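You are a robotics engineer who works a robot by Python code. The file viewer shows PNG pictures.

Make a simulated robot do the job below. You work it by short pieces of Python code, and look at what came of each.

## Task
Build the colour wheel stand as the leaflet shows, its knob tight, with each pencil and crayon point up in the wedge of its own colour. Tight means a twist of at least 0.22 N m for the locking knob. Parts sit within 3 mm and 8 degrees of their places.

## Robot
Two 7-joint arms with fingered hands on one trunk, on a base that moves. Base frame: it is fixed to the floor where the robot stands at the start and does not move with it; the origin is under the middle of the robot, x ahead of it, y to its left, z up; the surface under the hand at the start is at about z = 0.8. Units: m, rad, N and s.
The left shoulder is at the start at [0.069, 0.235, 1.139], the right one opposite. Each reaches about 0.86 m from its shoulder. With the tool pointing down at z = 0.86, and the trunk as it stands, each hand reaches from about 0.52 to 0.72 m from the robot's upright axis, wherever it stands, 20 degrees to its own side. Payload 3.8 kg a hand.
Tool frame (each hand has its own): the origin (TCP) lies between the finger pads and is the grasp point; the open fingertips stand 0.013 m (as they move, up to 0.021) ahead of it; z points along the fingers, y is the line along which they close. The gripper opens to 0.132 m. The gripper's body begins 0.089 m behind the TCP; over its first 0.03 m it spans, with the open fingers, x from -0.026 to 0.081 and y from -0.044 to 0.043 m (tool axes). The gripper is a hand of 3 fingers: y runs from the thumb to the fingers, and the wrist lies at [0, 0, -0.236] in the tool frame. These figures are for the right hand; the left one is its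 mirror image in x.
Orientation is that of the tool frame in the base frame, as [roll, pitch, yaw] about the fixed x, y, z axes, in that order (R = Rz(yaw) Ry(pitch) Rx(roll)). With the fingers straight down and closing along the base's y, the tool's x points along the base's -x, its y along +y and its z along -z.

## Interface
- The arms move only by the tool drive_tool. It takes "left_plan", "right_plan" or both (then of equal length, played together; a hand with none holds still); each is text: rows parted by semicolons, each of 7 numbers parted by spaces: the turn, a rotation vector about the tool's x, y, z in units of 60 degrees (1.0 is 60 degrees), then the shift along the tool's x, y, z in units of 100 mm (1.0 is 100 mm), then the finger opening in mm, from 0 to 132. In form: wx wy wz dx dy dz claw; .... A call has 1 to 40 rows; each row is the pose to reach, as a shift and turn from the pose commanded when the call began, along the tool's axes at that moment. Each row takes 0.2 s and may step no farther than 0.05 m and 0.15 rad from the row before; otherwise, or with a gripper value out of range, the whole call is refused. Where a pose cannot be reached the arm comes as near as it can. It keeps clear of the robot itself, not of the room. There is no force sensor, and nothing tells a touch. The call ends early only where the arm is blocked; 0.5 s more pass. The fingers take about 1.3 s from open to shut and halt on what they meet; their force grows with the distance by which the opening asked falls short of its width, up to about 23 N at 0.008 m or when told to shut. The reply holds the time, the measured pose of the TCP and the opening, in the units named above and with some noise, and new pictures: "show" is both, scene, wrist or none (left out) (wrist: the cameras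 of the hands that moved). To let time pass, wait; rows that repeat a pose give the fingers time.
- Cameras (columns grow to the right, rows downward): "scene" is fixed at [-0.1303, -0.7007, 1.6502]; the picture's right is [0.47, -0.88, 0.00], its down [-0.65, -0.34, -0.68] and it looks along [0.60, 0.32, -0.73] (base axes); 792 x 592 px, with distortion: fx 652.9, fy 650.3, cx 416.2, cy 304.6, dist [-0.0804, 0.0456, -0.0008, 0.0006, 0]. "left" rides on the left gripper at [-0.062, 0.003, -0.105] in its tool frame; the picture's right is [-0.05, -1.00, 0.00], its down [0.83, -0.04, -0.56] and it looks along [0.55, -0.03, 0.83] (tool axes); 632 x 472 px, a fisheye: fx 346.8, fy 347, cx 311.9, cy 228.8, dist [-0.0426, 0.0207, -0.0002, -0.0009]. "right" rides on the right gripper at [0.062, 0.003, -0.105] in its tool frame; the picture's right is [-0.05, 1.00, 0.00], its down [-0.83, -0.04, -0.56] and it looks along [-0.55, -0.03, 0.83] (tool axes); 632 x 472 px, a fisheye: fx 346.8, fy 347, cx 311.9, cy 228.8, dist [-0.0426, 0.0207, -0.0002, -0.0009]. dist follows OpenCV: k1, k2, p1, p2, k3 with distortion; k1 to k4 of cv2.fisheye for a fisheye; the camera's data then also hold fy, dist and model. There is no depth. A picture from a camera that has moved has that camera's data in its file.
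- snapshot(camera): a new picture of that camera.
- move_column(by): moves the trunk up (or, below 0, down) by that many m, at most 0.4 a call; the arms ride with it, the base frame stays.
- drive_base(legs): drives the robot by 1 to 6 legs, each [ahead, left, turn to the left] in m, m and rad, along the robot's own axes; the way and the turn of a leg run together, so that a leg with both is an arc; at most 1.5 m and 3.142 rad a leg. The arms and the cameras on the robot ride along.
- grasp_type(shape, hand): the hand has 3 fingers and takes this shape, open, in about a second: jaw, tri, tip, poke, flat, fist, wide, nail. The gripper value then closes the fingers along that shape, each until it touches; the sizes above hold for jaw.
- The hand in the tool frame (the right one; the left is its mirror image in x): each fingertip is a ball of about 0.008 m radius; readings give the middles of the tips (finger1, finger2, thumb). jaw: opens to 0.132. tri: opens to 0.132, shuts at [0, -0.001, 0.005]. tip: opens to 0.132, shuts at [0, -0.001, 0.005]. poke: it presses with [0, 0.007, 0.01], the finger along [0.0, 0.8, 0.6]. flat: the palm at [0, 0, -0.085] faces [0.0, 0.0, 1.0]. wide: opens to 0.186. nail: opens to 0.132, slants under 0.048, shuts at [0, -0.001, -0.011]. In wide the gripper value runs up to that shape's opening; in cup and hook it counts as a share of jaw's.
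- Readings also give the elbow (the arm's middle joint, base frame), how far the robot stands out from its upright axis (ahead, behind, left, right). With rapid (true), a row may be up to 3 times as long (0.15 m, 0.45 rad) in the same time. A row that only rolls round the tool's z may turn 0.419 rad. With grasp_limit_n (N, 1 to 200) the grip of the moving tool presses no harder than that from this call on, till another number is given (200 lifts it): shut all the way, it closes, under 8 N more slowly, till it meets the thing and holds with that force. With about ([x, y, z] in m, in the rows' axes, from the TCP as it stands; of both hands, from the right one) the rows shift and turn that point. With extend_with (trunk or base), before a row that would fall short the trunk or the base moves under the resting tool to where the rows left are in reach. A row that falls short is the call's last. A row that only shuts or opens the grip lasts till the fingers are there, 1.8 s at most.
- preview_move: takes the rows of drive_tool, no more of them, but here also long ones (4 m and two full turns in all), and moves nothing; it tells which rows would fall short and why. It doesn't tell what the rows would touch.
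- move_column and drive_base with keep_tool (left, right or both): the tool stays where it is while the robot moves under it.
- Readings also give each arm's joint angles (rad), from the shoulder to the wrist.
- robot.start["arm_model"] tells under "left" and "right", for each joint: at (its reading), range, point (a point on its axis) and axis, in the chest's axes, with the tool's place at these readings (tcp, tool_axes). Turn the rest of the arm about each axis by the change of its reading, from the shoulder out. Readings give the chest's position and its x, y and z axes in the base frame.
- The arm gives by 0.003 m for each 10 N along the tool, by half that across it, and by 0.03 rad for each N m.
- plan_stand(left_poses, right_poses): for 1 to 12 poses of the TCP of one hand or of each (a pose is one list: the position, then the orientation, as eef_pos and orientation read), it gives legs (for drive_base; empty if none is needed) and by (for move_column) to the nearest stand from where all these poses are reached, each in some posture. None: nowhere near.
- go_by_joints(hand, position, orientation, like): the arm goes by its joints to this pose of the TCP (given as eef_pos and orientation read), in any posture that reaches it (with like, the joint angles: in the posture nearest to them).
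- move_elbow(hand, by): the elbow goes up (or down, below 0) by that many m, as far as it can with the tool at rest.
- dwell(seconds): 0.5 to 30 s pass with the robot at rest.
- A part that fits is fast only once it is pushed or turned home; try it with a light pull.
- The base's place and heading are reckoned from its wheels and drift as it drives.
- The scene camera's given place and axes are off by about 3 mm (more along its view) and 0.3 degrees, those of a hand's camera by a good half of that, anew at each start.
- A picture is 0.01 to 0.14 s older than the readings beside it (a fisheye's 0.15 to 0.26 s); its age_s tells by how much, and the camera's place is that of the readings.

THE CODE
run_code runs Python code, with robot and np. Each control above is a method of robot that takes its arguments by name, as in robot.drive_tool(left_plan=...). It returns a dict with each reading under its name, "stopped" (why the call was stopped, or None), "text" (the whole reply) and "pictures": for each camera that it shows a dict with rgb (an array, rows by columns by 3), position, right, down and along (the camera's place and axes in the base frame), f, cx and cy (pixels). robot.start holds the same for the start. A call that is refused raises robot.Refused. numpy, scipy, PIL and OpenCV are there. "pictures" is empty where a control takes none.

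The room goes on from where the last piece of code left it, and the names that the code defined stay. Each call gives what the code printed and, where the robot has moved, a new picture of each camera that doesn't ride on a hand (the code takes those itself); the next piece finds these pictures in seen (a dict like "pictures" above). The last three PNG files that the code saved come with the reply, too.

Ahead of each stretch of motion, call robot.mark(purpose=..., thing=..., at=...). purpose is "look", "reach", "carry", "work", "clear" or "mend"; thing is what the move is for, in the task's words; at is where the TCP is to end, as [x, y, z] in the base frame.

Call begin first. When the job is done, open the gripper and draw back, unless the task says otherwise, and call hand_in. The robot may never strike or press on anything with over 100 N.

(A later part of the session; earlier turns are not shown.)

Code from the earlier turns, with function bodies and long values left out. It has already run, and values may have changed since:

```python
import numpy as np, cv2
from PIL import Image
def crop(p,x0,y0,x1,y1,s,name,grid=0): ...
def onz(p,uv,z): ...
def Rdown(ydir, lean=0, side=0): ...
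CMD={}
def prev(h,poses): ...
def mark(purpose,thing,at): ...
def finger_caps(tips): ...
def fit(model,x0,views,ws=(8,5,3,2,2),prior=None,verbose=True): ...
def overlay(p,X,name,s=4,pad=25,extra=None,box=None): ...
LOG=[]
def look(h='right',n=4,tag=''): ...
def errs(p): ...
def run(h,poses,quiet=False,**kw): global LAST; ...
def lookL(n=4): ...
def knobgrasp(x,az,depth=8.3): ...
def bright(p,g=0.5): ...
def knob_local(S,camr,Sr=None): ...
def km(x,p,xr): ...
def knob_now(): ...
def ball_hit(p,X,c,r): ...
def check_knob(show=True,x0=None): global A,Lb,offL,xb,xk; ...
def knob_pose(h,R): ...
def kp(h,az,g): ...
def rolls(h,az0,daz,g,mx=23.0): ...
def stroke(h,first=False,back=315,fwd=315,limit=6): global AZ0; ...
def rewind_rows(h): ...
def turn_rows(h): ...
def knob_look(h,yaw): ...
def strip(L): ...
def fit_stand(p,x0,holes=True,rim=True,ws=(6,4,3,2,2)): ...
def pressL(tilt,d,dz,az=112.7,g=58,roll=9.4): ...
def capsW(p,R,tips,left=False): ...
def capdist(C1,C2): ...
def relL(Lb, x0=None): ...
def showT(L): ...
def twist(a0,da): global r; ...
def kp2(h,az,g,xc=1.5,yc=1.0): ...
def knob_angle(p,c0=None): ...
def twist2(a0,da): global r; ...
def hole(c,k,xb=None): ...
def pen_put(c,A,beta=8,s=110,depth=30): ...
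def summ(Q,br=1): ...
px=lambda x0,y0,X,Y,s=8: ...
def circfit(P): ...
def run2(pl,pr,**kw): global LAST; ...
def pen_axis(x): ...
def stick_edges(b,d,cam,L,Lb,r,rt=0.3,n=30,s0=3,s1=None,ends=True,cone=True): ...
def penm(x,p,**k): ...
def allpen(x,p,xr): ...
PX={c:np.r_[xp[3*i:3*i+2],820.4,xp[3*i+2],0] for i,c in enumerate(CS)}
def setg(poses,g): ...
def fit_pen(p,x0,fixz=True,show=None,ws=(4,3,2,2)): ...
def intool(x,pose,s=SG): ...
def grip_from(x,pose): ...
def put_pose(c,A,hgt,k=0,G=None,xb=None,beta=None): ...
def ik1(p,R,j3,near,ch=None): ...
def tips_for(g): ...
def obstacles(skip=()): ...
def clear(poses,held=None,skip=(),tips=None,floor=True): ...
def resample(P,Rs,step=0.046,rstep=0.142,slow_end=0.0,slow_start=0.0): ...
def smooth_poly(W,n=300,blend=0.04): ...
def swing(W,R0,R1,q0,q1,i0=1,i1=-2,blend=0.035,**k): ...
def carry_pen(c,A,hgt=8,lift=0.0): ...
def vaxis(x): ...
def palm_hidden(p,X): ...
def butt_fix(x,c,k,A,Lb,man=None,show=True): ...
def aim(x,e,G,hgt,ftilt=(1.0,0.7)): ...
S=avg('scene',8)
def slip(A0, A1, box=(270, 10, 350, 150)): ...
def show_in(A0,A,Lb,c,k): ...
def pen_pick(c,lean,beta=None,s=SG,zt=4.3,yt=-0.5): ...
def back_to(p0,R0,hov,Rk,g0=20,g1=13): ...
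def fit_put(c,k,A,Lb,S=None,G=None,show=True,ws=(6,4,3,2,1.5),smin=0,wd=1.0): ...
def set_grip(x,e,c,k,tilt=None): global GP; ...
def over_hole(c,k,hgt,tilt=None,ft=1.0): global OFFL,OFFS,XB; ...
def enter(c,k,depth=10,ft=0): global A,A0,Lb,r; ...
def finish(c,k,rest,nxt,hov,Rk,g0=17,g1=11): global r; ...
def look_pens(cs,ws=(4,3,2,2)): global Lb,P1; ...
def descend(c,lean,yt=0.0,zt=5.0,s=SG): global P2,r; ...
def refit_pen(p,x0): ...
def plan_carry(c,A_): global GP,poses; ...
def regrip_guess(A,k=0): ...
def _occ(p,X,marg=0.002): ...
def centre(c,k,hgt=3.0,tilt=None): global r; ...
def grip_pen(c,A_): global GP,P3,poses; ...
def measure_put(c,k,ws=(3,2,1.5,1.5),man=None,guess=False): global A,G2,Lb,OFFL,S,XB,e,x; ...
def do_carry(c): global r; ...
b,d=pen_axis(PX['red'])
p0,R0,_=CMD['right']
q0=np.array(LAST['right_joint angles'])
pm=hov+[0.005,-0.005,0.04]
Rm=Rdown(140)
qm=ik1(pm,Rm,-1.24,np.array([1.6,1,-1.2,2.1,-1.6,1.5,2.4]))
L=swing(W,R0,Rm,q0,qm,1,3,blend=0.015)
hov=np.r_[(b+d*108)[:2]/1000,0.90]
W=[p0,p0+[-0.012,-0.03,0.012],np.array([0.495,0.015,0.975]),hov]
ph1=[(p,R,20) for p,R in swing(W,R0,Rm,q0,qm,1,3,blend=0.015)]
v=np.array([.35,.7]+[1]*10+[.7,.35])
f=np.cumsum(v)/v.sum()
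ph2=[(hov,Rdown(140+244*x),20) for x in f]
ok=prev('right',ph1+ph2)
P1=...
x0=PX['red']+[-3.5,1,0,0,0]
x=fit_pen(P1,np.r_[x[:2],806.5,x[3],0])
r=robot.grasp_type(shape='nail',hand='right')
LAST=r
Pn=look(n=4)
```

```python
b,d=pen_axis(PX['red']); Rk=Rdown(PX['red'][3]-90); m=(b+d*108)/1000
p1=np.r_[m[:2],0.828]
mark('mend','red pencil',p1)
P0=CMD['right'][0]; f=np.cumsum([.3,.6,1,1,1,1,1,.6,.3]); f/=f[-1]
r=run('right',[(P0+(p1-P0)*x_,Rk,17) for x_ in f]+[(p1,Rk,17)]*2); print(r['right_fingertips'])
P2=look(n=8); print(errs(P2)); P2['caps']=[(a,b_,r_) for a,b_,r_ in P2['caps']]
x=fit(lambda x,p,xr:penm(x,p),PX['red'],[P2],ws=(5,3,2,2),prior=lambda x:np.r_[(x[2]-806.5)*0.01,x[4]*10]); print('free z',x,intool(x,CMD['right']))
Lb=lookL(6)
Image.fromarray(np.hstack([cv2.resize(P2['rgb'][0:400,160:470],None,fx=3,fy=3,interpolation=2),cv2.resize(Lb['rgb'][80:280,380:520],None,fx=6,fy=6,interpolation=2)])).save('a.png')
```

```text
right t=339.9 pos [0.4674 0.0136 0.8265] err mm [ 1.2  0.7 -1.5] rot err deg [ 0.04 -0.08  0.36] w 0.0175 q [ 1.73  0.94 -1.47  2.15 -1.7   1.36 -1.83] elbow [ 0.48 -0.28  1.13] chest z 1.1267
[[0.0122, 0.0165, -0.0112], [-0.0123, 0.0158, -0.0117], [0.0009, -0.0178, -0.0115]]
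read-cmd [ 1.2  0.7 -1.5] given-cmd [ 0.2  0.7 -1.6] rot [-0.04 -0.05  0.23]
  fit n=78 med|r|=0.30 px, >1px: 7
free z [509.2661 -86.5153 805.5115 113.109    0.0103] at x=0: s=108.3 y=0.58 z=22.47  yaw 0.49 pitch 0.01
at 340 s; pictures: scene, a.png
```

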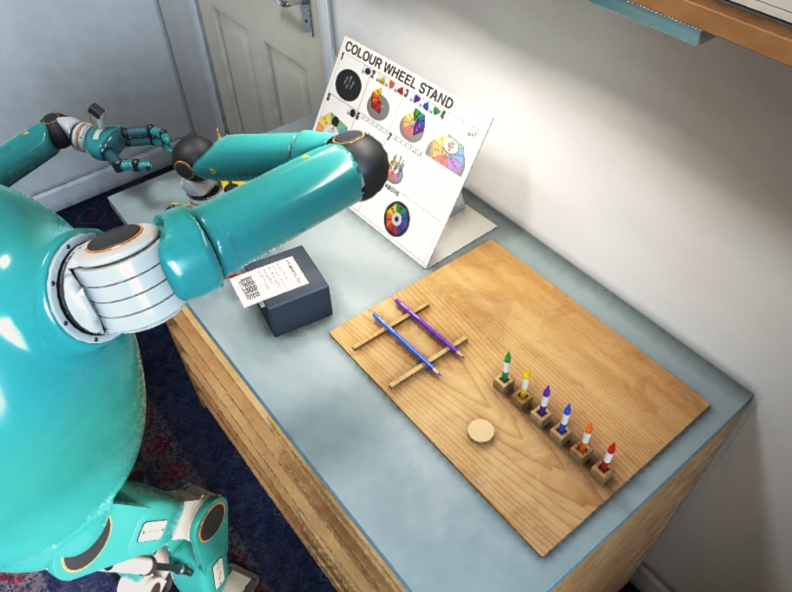

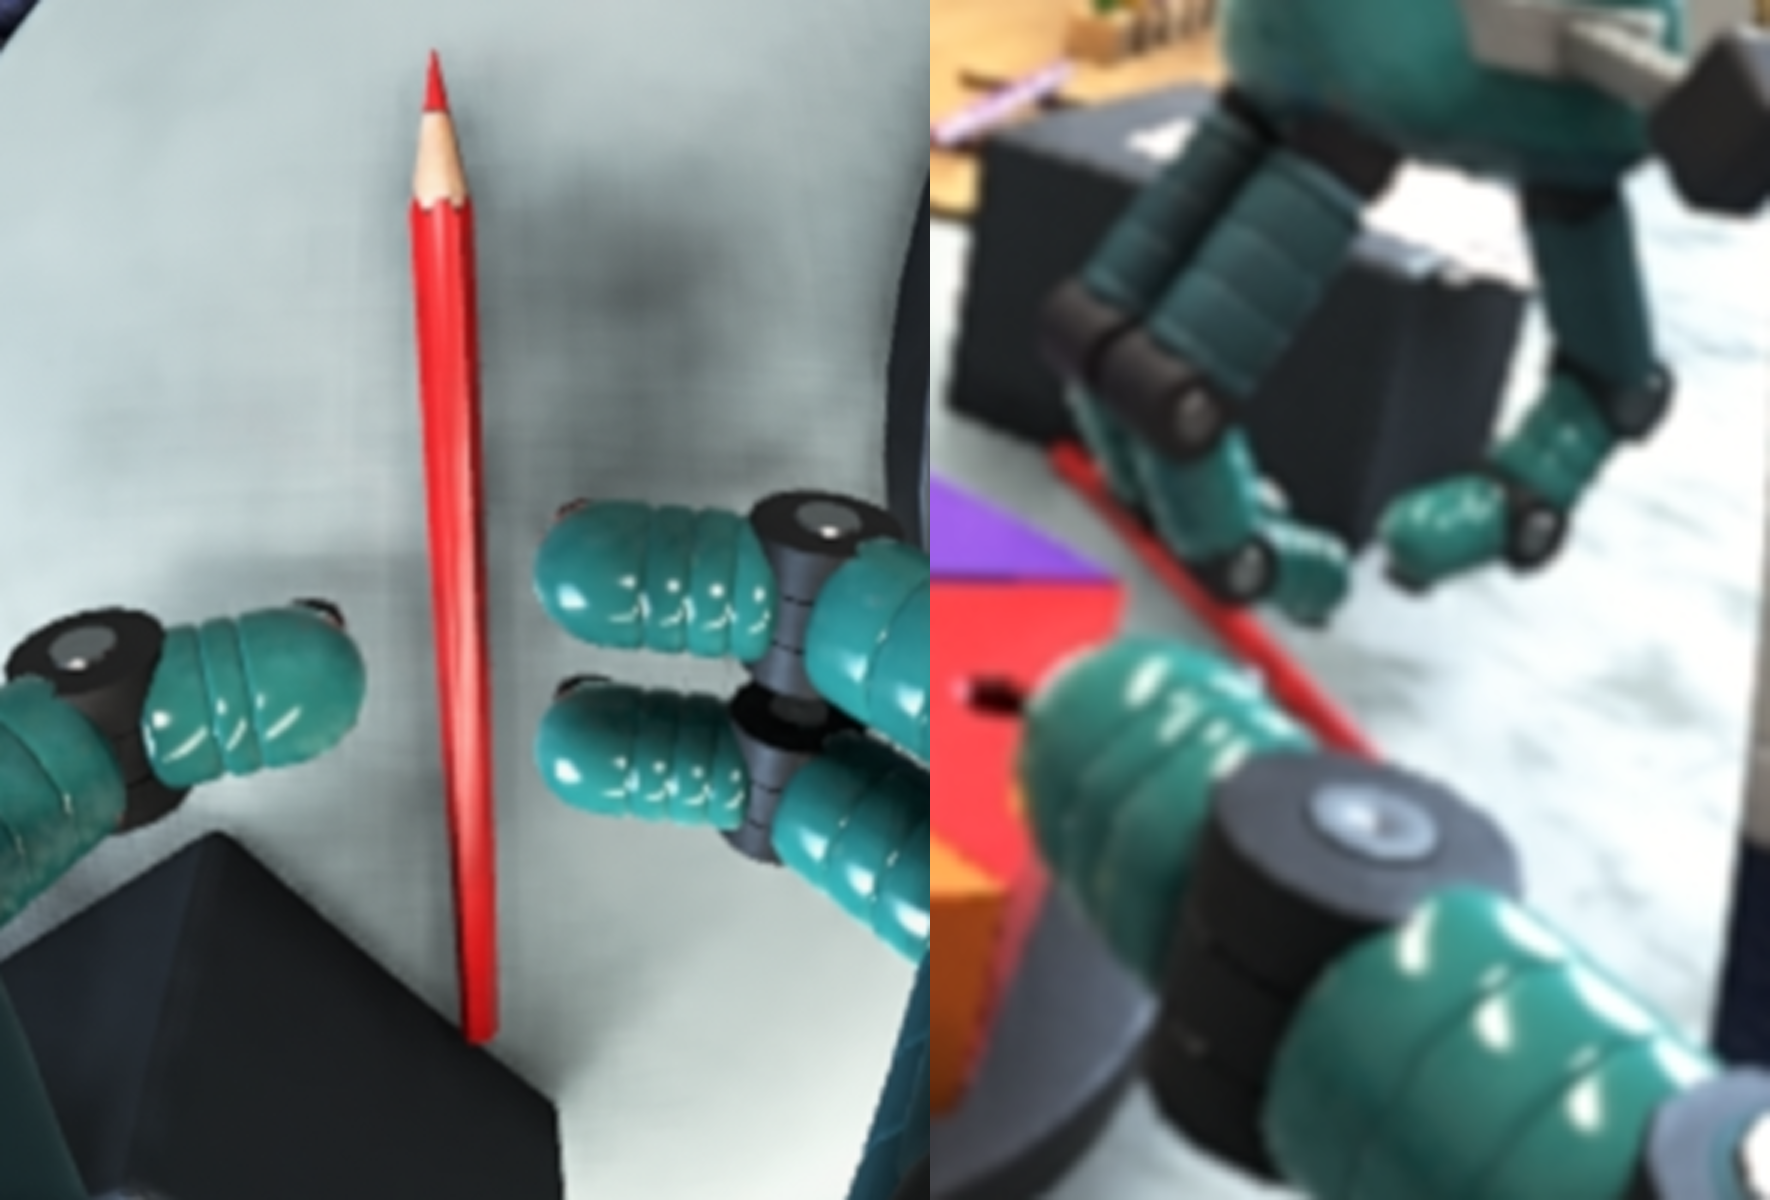

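```python
PX['red']=x; b,d=pen_axis(x); Rk=Rdown(x[3]-90); m=(b+d*108)/1000
p1=np.r_[(m-Rk[:,1]*0.0003)[:2],0.7995]
mark('mend','red pencil',p1)
r=run('right',[(p1+[0,0,z/1000],Rk,17) for z in (24,17,11,6,3,1,0,0,0)]); print(r['right_fingertips'])
def seez(c):
    global P2
    P2=look(n=8); print(errs(P2)); P2['caps']=[(a,b_,r_+0.002) for a,b_,r_ in P2['caps']]
    x=fit(lambda x,p,xr:penm(x,p),PX[c],[P2],ws=(6,4,3,2,2),prior=lambda x:np.r_[(x[2]-PX[c][2])*0.01,x[4]*10]); print('free z',x,intool(x,CMD['right']))
    overlay(P2,penm(x,P2)[0],'a.png',3,box=(160,0,470,420)); return x
x=seez('red')
```

```text
right t=341.9 pos [0.4671 0.0124 0.8001] err mm [ 0.5 -0.3  0.6] rot err deg [ 0.07 -0.01  0.28] w 0.0175 q [ 1.68  0.92 -1.5   2.12 -1.77  1.33 -1.82] elbow [ 0.48 -0.28  1.12] chest z 1.1267
[[0.0117, 0.017, -0.0108], [-0.0123, 0.0158, -0.0117], [0.0002, -0.0179, -0.0105]]
read-cmd [ 0.5 -0.3  0.6] given-cmd [-0.6 -0.4 -0.5] rot [-0.06 -0.05  0.26]
  fit n=72 med|r|=0.17 px, >1px: 7
free z [508.927  -85.6835 808.6878 113.1086   0.0002] at x=0: s=107.1 y=0.32 z=-9.19  yaw 0.00 pitch 0.00
at 342 s; pictures: scene, a.png
```

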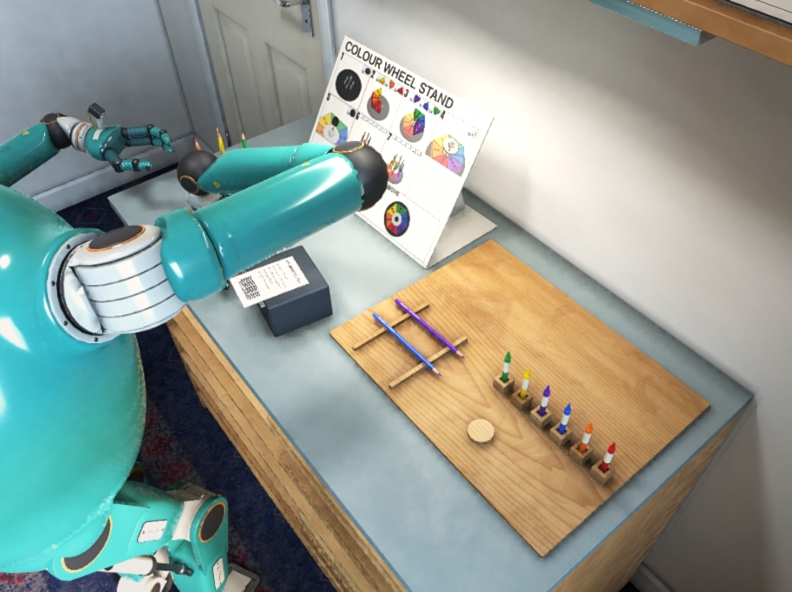

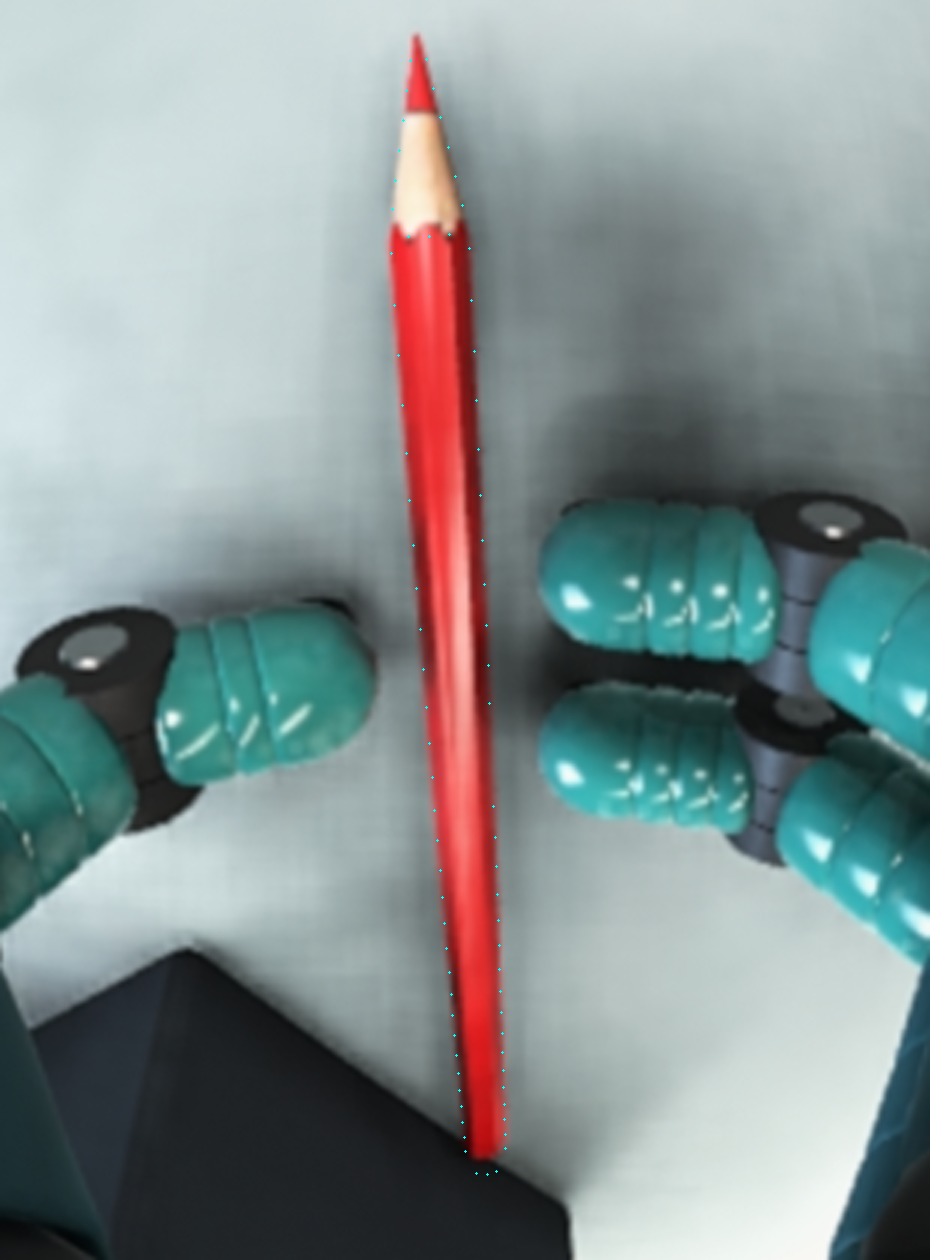

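```python
def ends_z(p,tip,butt):
    P_,R_=p['tool']; out=None
    for z in np.arange(-20,30,0.1):
        zz=P_[2]-z/1000; L=np.linalg.norm((onz(p,tip,zz)-onz(p,butt,zz+0.0033))[:2])*1000
        if out is None or abs(L-174)<out[0]: out=(abs(L-174),z)
    return round(out[1],1)
pa=[p for p in LOG if abs(p['tool'][0][2]-0.828)<1e-4][-1]
print(ends_z(pa,px(160,0,434,48,3),px(160,0,482,1042,3)),ends_z(P2,px(160,0,416,34,3),px(160,0,484,1160,3)))
Lb=lookL(6); crop(Lb,410,140,500,220,12,'b.png')
```

```text
21.8 -6.6
at 342 s; pictures: b.png
```

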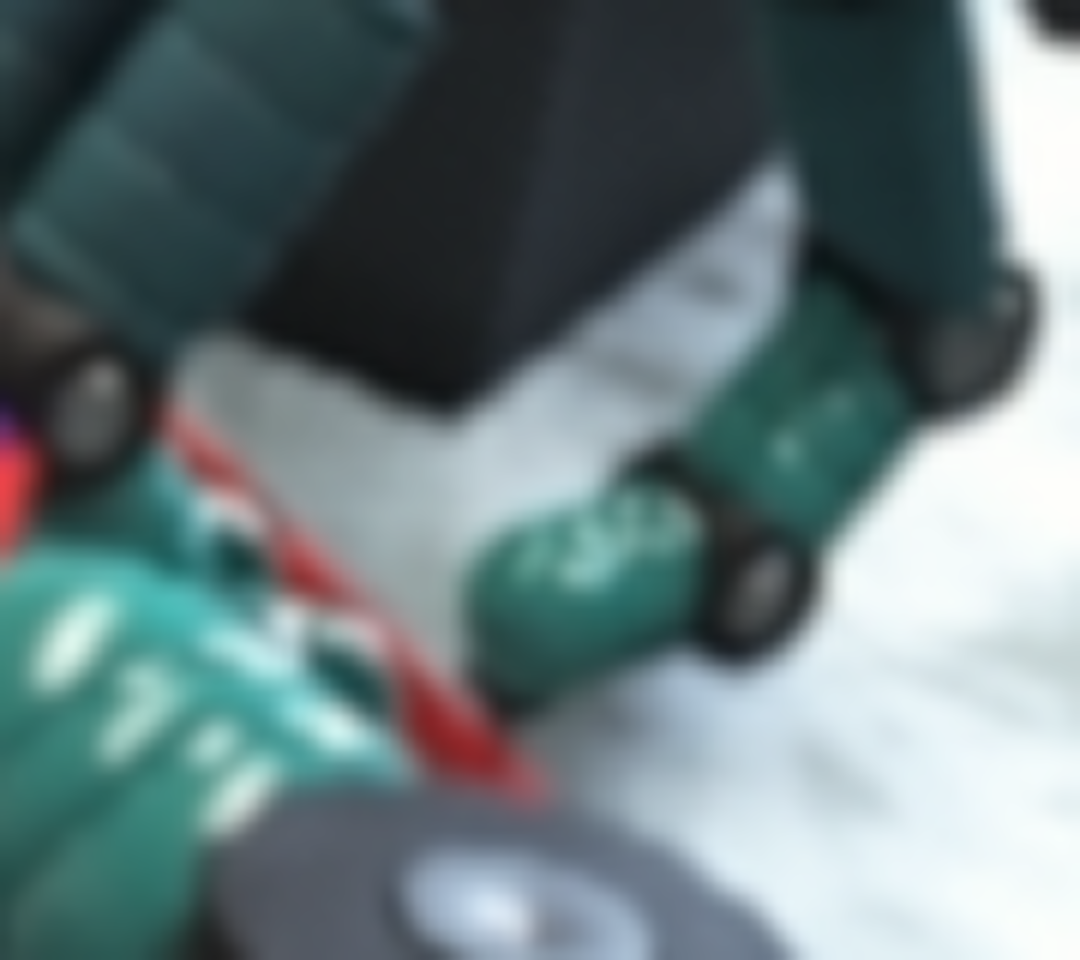

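```python
p1=CMD['right'][0]-[0,0,0.001]
mark('mend','red pencil',p1)
r=run('right',[(p1,Rk,17),(p1,Rk,0)],grasp_limit_n=5); print(r['right_fingertips'])
P3=look(n=8); print(errs(P3)); crop(P3,160,0,470,420,3,'a.png')
```

```text
right t=343.4 pos [0.4666 0.0128 0.7981] err mm [-0.   0.1 -0.4] rot err deg [ 0.07 -0.01  0.28] w 0.0006 q [ 1.68  0.92 -1.5   2.12 -1.78  1.33 -1.82] elbow [ 0.48 -0.28  1.11] chest z 1.1267
[[0.0124, 0.0064, -0.0121], [-0.0115, 0.0064, -0.0108], [-0.0006, -0.0105, -0.0122]]
read-cmd [-0.   0.1 -0.4] given-cmd [-0.3  0.  -1.5] rot [-0.02 -0.07  0.18]
at 343 s; pictures: scene, a.png
```

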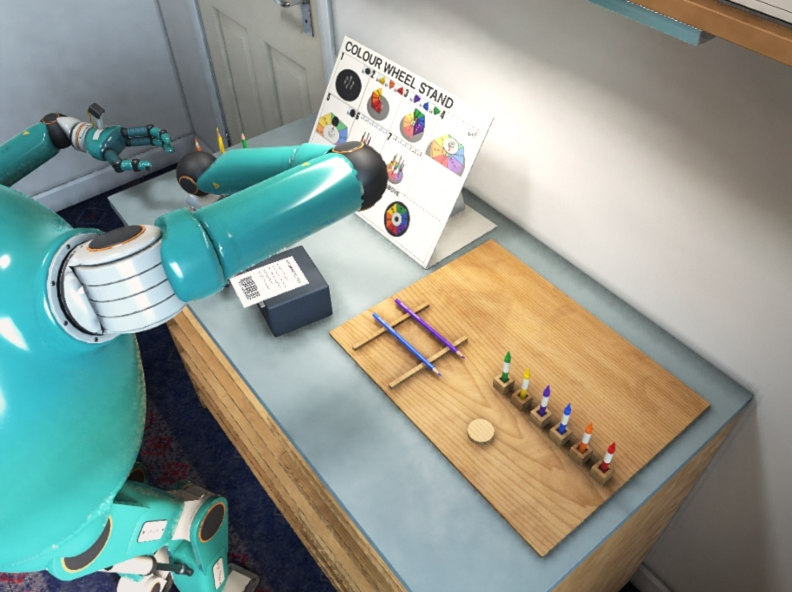

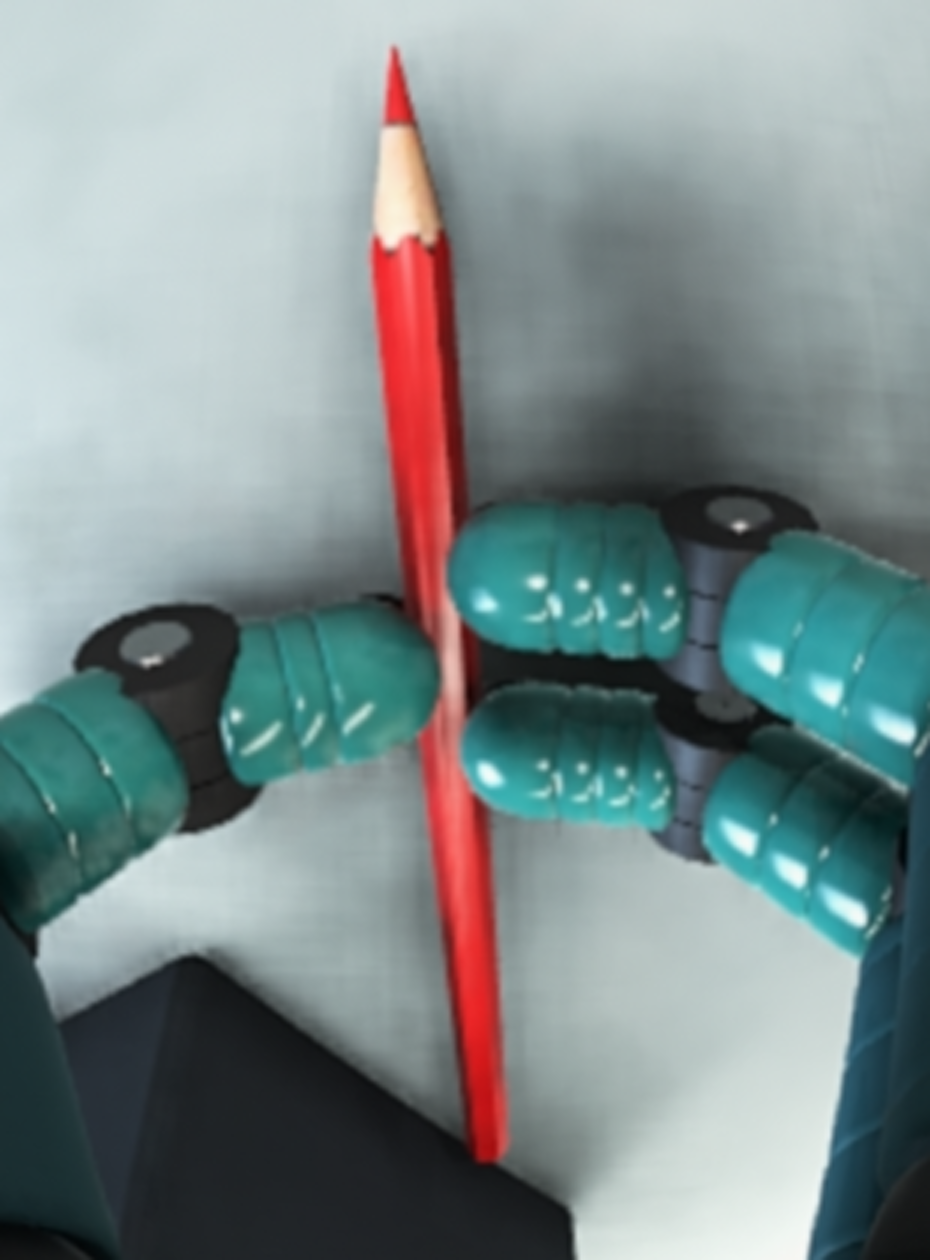

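```python
mark('mend','red pencil',p1+[0,0,0.024])
ax=Rk[:,0]
r=run('right',[(p1+[0,0,z/1000]+ax*s_/1000,Rk,0) for z,s_ in ((3,0),(9,0),(16,2),(22,5),(24,6),(24,6),(24,6))]); print(r['right_fingertips'])
P4=look(n=8); print(errs(P4)); Lb=lookL(6)
Image.fromarray(np.hstack([cv2.resize(p['rgb'][0:420,230:400],None,fx=3,fy=3,interpolation=2) for p in (P3,P4)]+[cv2.resize(Lb['rgb'][110:250,400:500],None,fx=9,fy=9,interpolation=2)])).save('a.png')
```

```text
right t=344.9 pos [0.4639 0.0195 0.8237] err mm [-0.3  1.3  1.2] rot err deg [ 0.01 -0.16 -0.12] w 0.0001 q [ 1.72  0.92 -1.47  2.14 -1.72  1.36 -1.79] elbow [ 0.49 -0.27  1.13] chest z 1.1267
[[0.0124, 0.0064, -0.0121], [-0.0123, 0.0068, -0.0099], [-0.0006, -0.0105, -0.0122]]
read-cmd [-0.3  1.3  1.2] given-cmd [-0.3  0.8  0.5] rot [ 0.02 -0.01 -0.18]
at 345 s; pictures: scene, a.png
```

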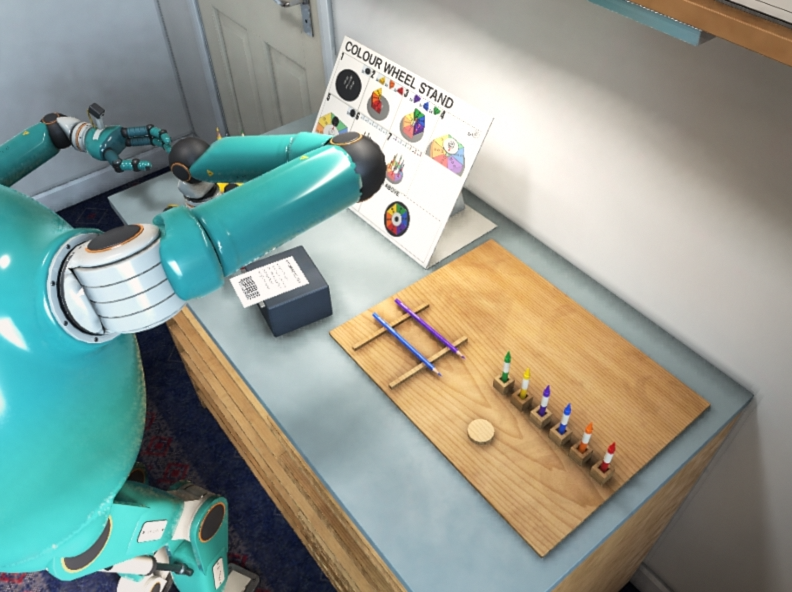

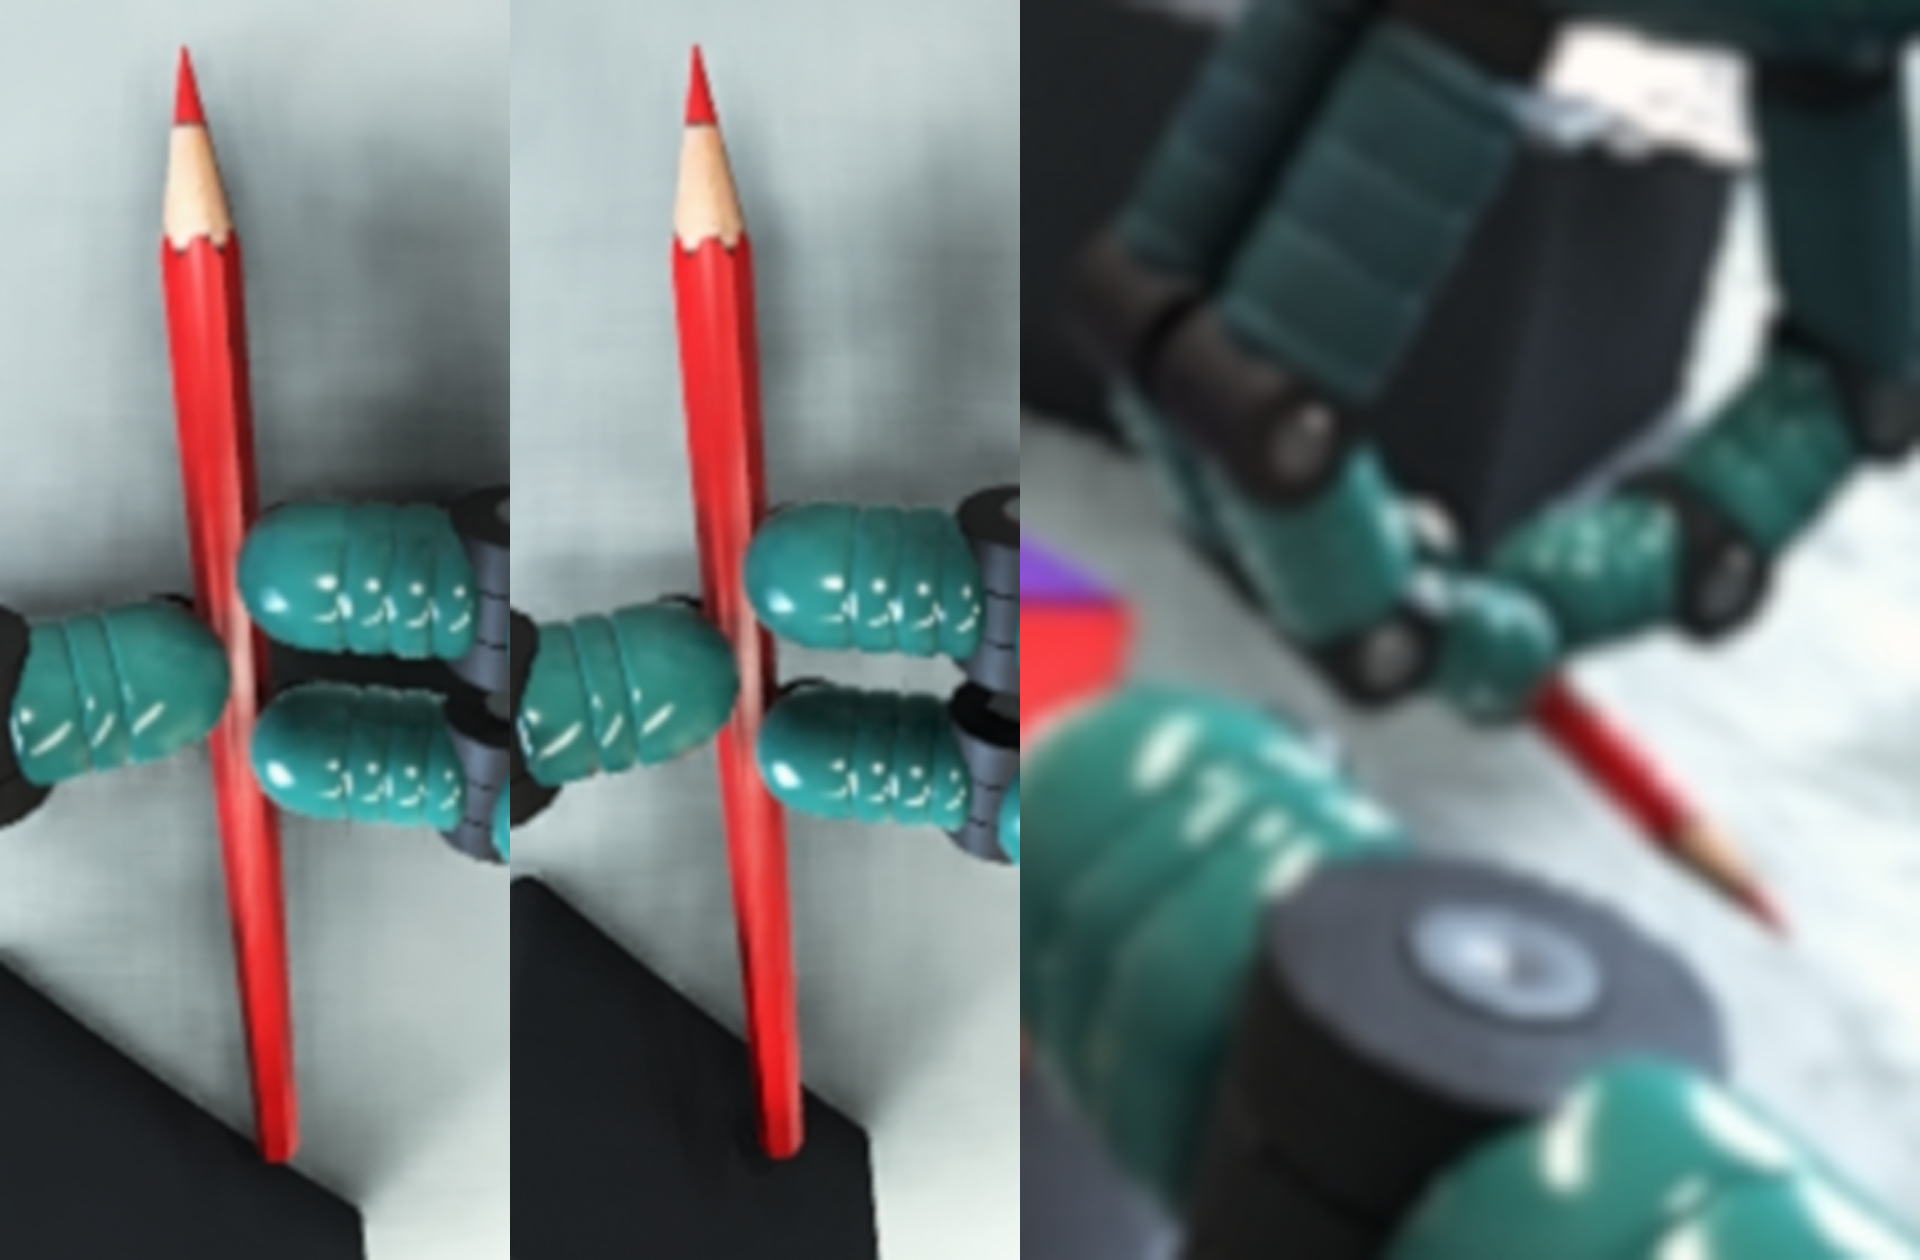

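```python
P_,R_,_=CMD['right']; z=ends_z(P4,px(230,0,696-510,45,3),px(230,0,780-510,1158,3)); print(z)
zz=P_[2]-z/1000; t=onz(P4,px(230,0,696-510,45,3),zz)*1000; bt=onz(P4,px(230,0,780-510,1158,3),zz+0.0033)*1000; bt[2]=t[2]
d=(t-bt)/np.linalg.norm(t-bt); GP=(R_.T@(bt+d*2-P_*1000)+[0,0,-1],R_.T@d); print(GP)
print('belly',[onz(S,[147,420],z_).round(3) for z_ in (0.85,0.93,1.0)])
pr_=np.array([0.48,0.02,0.932])
up=[(p,R_,0) for p,R in resample(smooth_poly([P_,np.r_[P_[:2],0.90],pr_],blend=0.012)[0],[R_]*300,step=0.025)]
az0=np.degrees(np.arctan2(R_[1,1],R_[0,1]))%360+360; v=np.array([.25,.5,.8]+[1]*11+[.8,.5,.25]); f=np.cumsum(v)/v.sum()
ro=[(pr_,Rdown(az0+(140-az0)*x_),0) for x_ in f]
print(len(up),len(ro),az0,clear(up,held=GP+(0.172,),floor=False),clear(ro,held=GP+(0.172,)))
if prev('right',up+ro):
    mark('carry','red pencil',pr_)
    r=run('right',up+ro+[ro[-1]]); print(r['right_fingertips'])
    P5=look(n=6)
    Image.fromarray(np.hstack([cv2.resize(p['rgb'][0:420,230:400],None,fx=3,fy=3,interpolation=2) for p in (P4,P5)])).save('a.png')
```

```text
-5.6
(array([-105.6333,   -0.7211,   -6.6   ]), array([ 1.   , -0.006,  0.   ]))
belly [array([ 0.137, -0.115,  0.85 ]), array([ 0.111, -0.173,  0.93 ]), array([ 0.087, -0.225,  1.   ])]
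7 17 383.1089750456824 {'printer': (26, 0, 13), 'stand': (30, 0, 1)} {}
24 rows: every row is in reach
right t=350.2 pos [0.4795 0.0195 0.9316] err mm [-0.5 -0.5 -0.4] rot err deg [0.21 0.16 0.11] w 0.0001 q [ 2.08  1.02 -1.56  2.12 -1.37  1.32  2.34] elbow [ 0.47 -0.27  1.23] chest z 1.1292
[[0.012, 0.0068, -0.0104], [-0.0123, 0.0068, -0.0099], [0.0, -0.011, -0.011]]
at 350 s; pictures: scene, a.png
```

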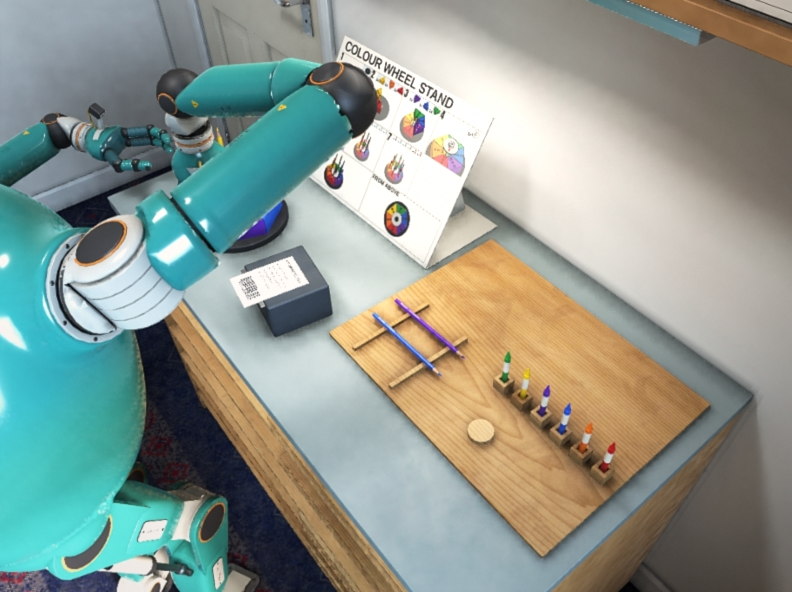

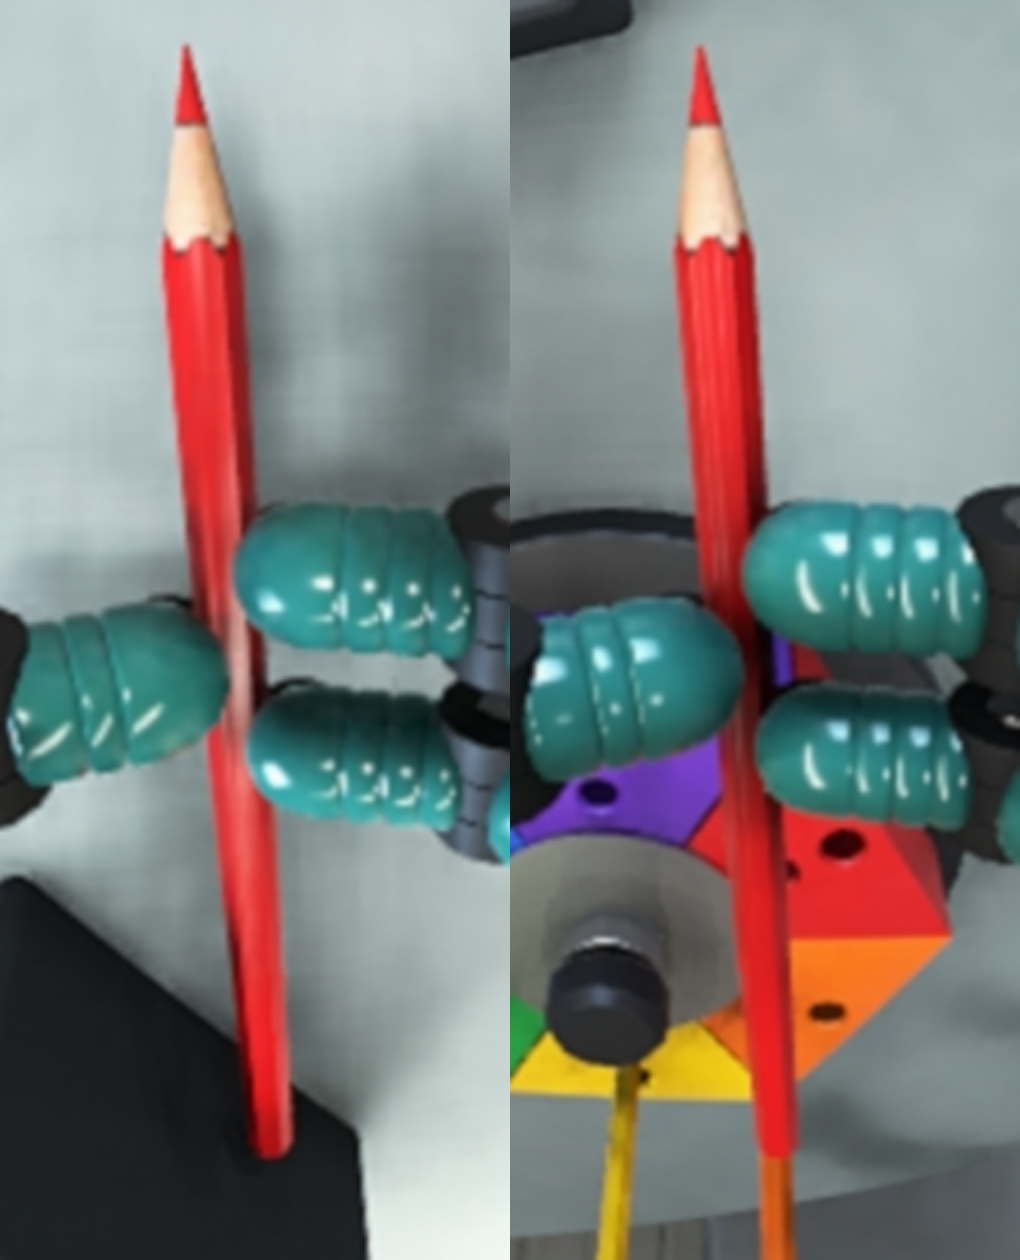

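```python
finger_caps_jaw=finger_caps
def finger_caps(tips):
    if tips[2][2]>-0.004: return finger_caps_jaw(tips)
    C=[]
    for t in tips[:2]:
        dip=[t[0],t[1]+0.022,-0.017]; pip=[t[0],0.042+0.45*t[1],-0.05]; C+=[(t,dip,0.0095),(dip,pip,0.0115),(pip,[t[0],0.032,-0.095],0.013)]
    t=tips[2]; dip=[0,t[1]-0.023,-0.018]; pip=[0,-0.046+0.45*t[1],-0.05]
    return C+[(t,dip,0.0105),(dip,pip,0.013),(pip,[0,-0.032,-0.095],0.0145)]
def nail_tips(g):
    y=7.5+g/2; return [[.012,y/1000,-.011],[-.012,y/1000,-.011],[0,-(y+2)/1000,-.011]]
XB=np.r_[605.4,96.6,819.3,-13.2]; BETA=0.0
p0,R0,g=CMD['right']; q0=np.array(LAST['right_joint angles']); p1,R1=put_pose('red',92,7)
pre=p1+[0,0,0.04]; pre2=pre+[-0.012,-0.04,0.0]; q1=ik1(pre2,R1,-1.3,np.array([1.5,1,-1.3,1.6,0.2,0.6,2.7]))
poses=[(p,R,0) for p,R in swing([p0,p0+[0.005,0,0.012],np.array([0.51,0.03,0.99]),pre2,pre,p1],R0,R1,q0,q1,0,3,blend=0.02,slow_end=1)]
print(len(poses),q1.round(2),clear(poses,held=GP+(0.172,),tips=nail_tips)); print(clear(poses[:-5],held=GP+(0.172,),tips=nail_tips))
pe,Re=put_pose('red',92,-30); print(clear([(pe,Re,18)],tips=nail_tips))
if prev('right',poses): do_carry('red')
```

```text
24 [ 1.36  1.32 -1.3   1.95  0.35  0.58  2.54] {'orange0': (29, 22, 1), 'green0': (33, 22, 2), 'knob': (28, 22, 13), 'stand': (8, 23, 13)}
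{}
{'yellow0': (37, 0, 1), 'orange0': (28, 0, 0), 'green0': (30, 0, 2), 'knob': (12, 0, 4), 'printer': (16, 0, 12), 'stand': (40, 0, 11)}
24 rows: every row is in reach
right t=355.5 pos [0.5608 0.1154 0.9684] err mm [1.6 1.1 0.2] rot err deg [-0.06  0.15  0.11] w 0.0001 q [ 1.34  1.15 -1.32  1.82  0.33  0.55  2.49] elbow [ 0.43 -0.37  1.07] chest z 1.1291
read-cmd [1.6 1.1 0.2] given-cmd [ 0.5  0.3 -0.7] rot [-0.06  0.16  0.1 ] [[0.012, 0.0068, -0.0104], [-0.0123, 0.0068, -0.0099], [-0.0002, -0.01, -0.0119]]
in hand 88 [ 0.45  1.51  0.54 -6.62  1.87]
  fit n=409 med|r|=0.35 px, >1px: 59
butt-hole [ 1.08 -4.6   5.8 ] tilt [ 0.41 -0.71] stand [604.04  96.88 819.73 -13.33] offL [-0.99  6.71 -2.57 -0.08  0.06] offS [-11.3  -9.9   6.9] wedge [ 0.14 -0.14] 
 grip change [ 1.1  0.  -0.6] [ 0.02 -0.07  0.79] at grip [ -0.2  -0.9 -12.3]
  fit n=501 med|r|=0.28 px, >1px: 53
butt-hole [ 1.15 -4.63  5.69] tilt [0.32 0.9 ] stand [603.88  97.43 819.02 -13.48] offL [-0.76  6.1  -1.89 -0.11  0.22] offS [-10.9 -10.9   6.5] wedge [ 0.15 -0.34] 
 grip change [ 0.2  0.  -0.1] [ 0.01 -0.11  2.4 ] at grip [ 0.1 -1.  -8.8]
  view 0 edges [(0.2, 4.3), (3.6, 2.5), (4.7, 1.4)] -> 0.2
  view 1 edges [(-3.9, 3.9), (-0.1, 3.5)] -> -0.1
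  butt-hole [ 1.15 -4.5   5.66] res [ 0.   -0.01 -0.   -0.01]
by the earlier grip [ 1.32 -0.72  7.28]
at 356 s; pictures: scene, a.png, b.png
```

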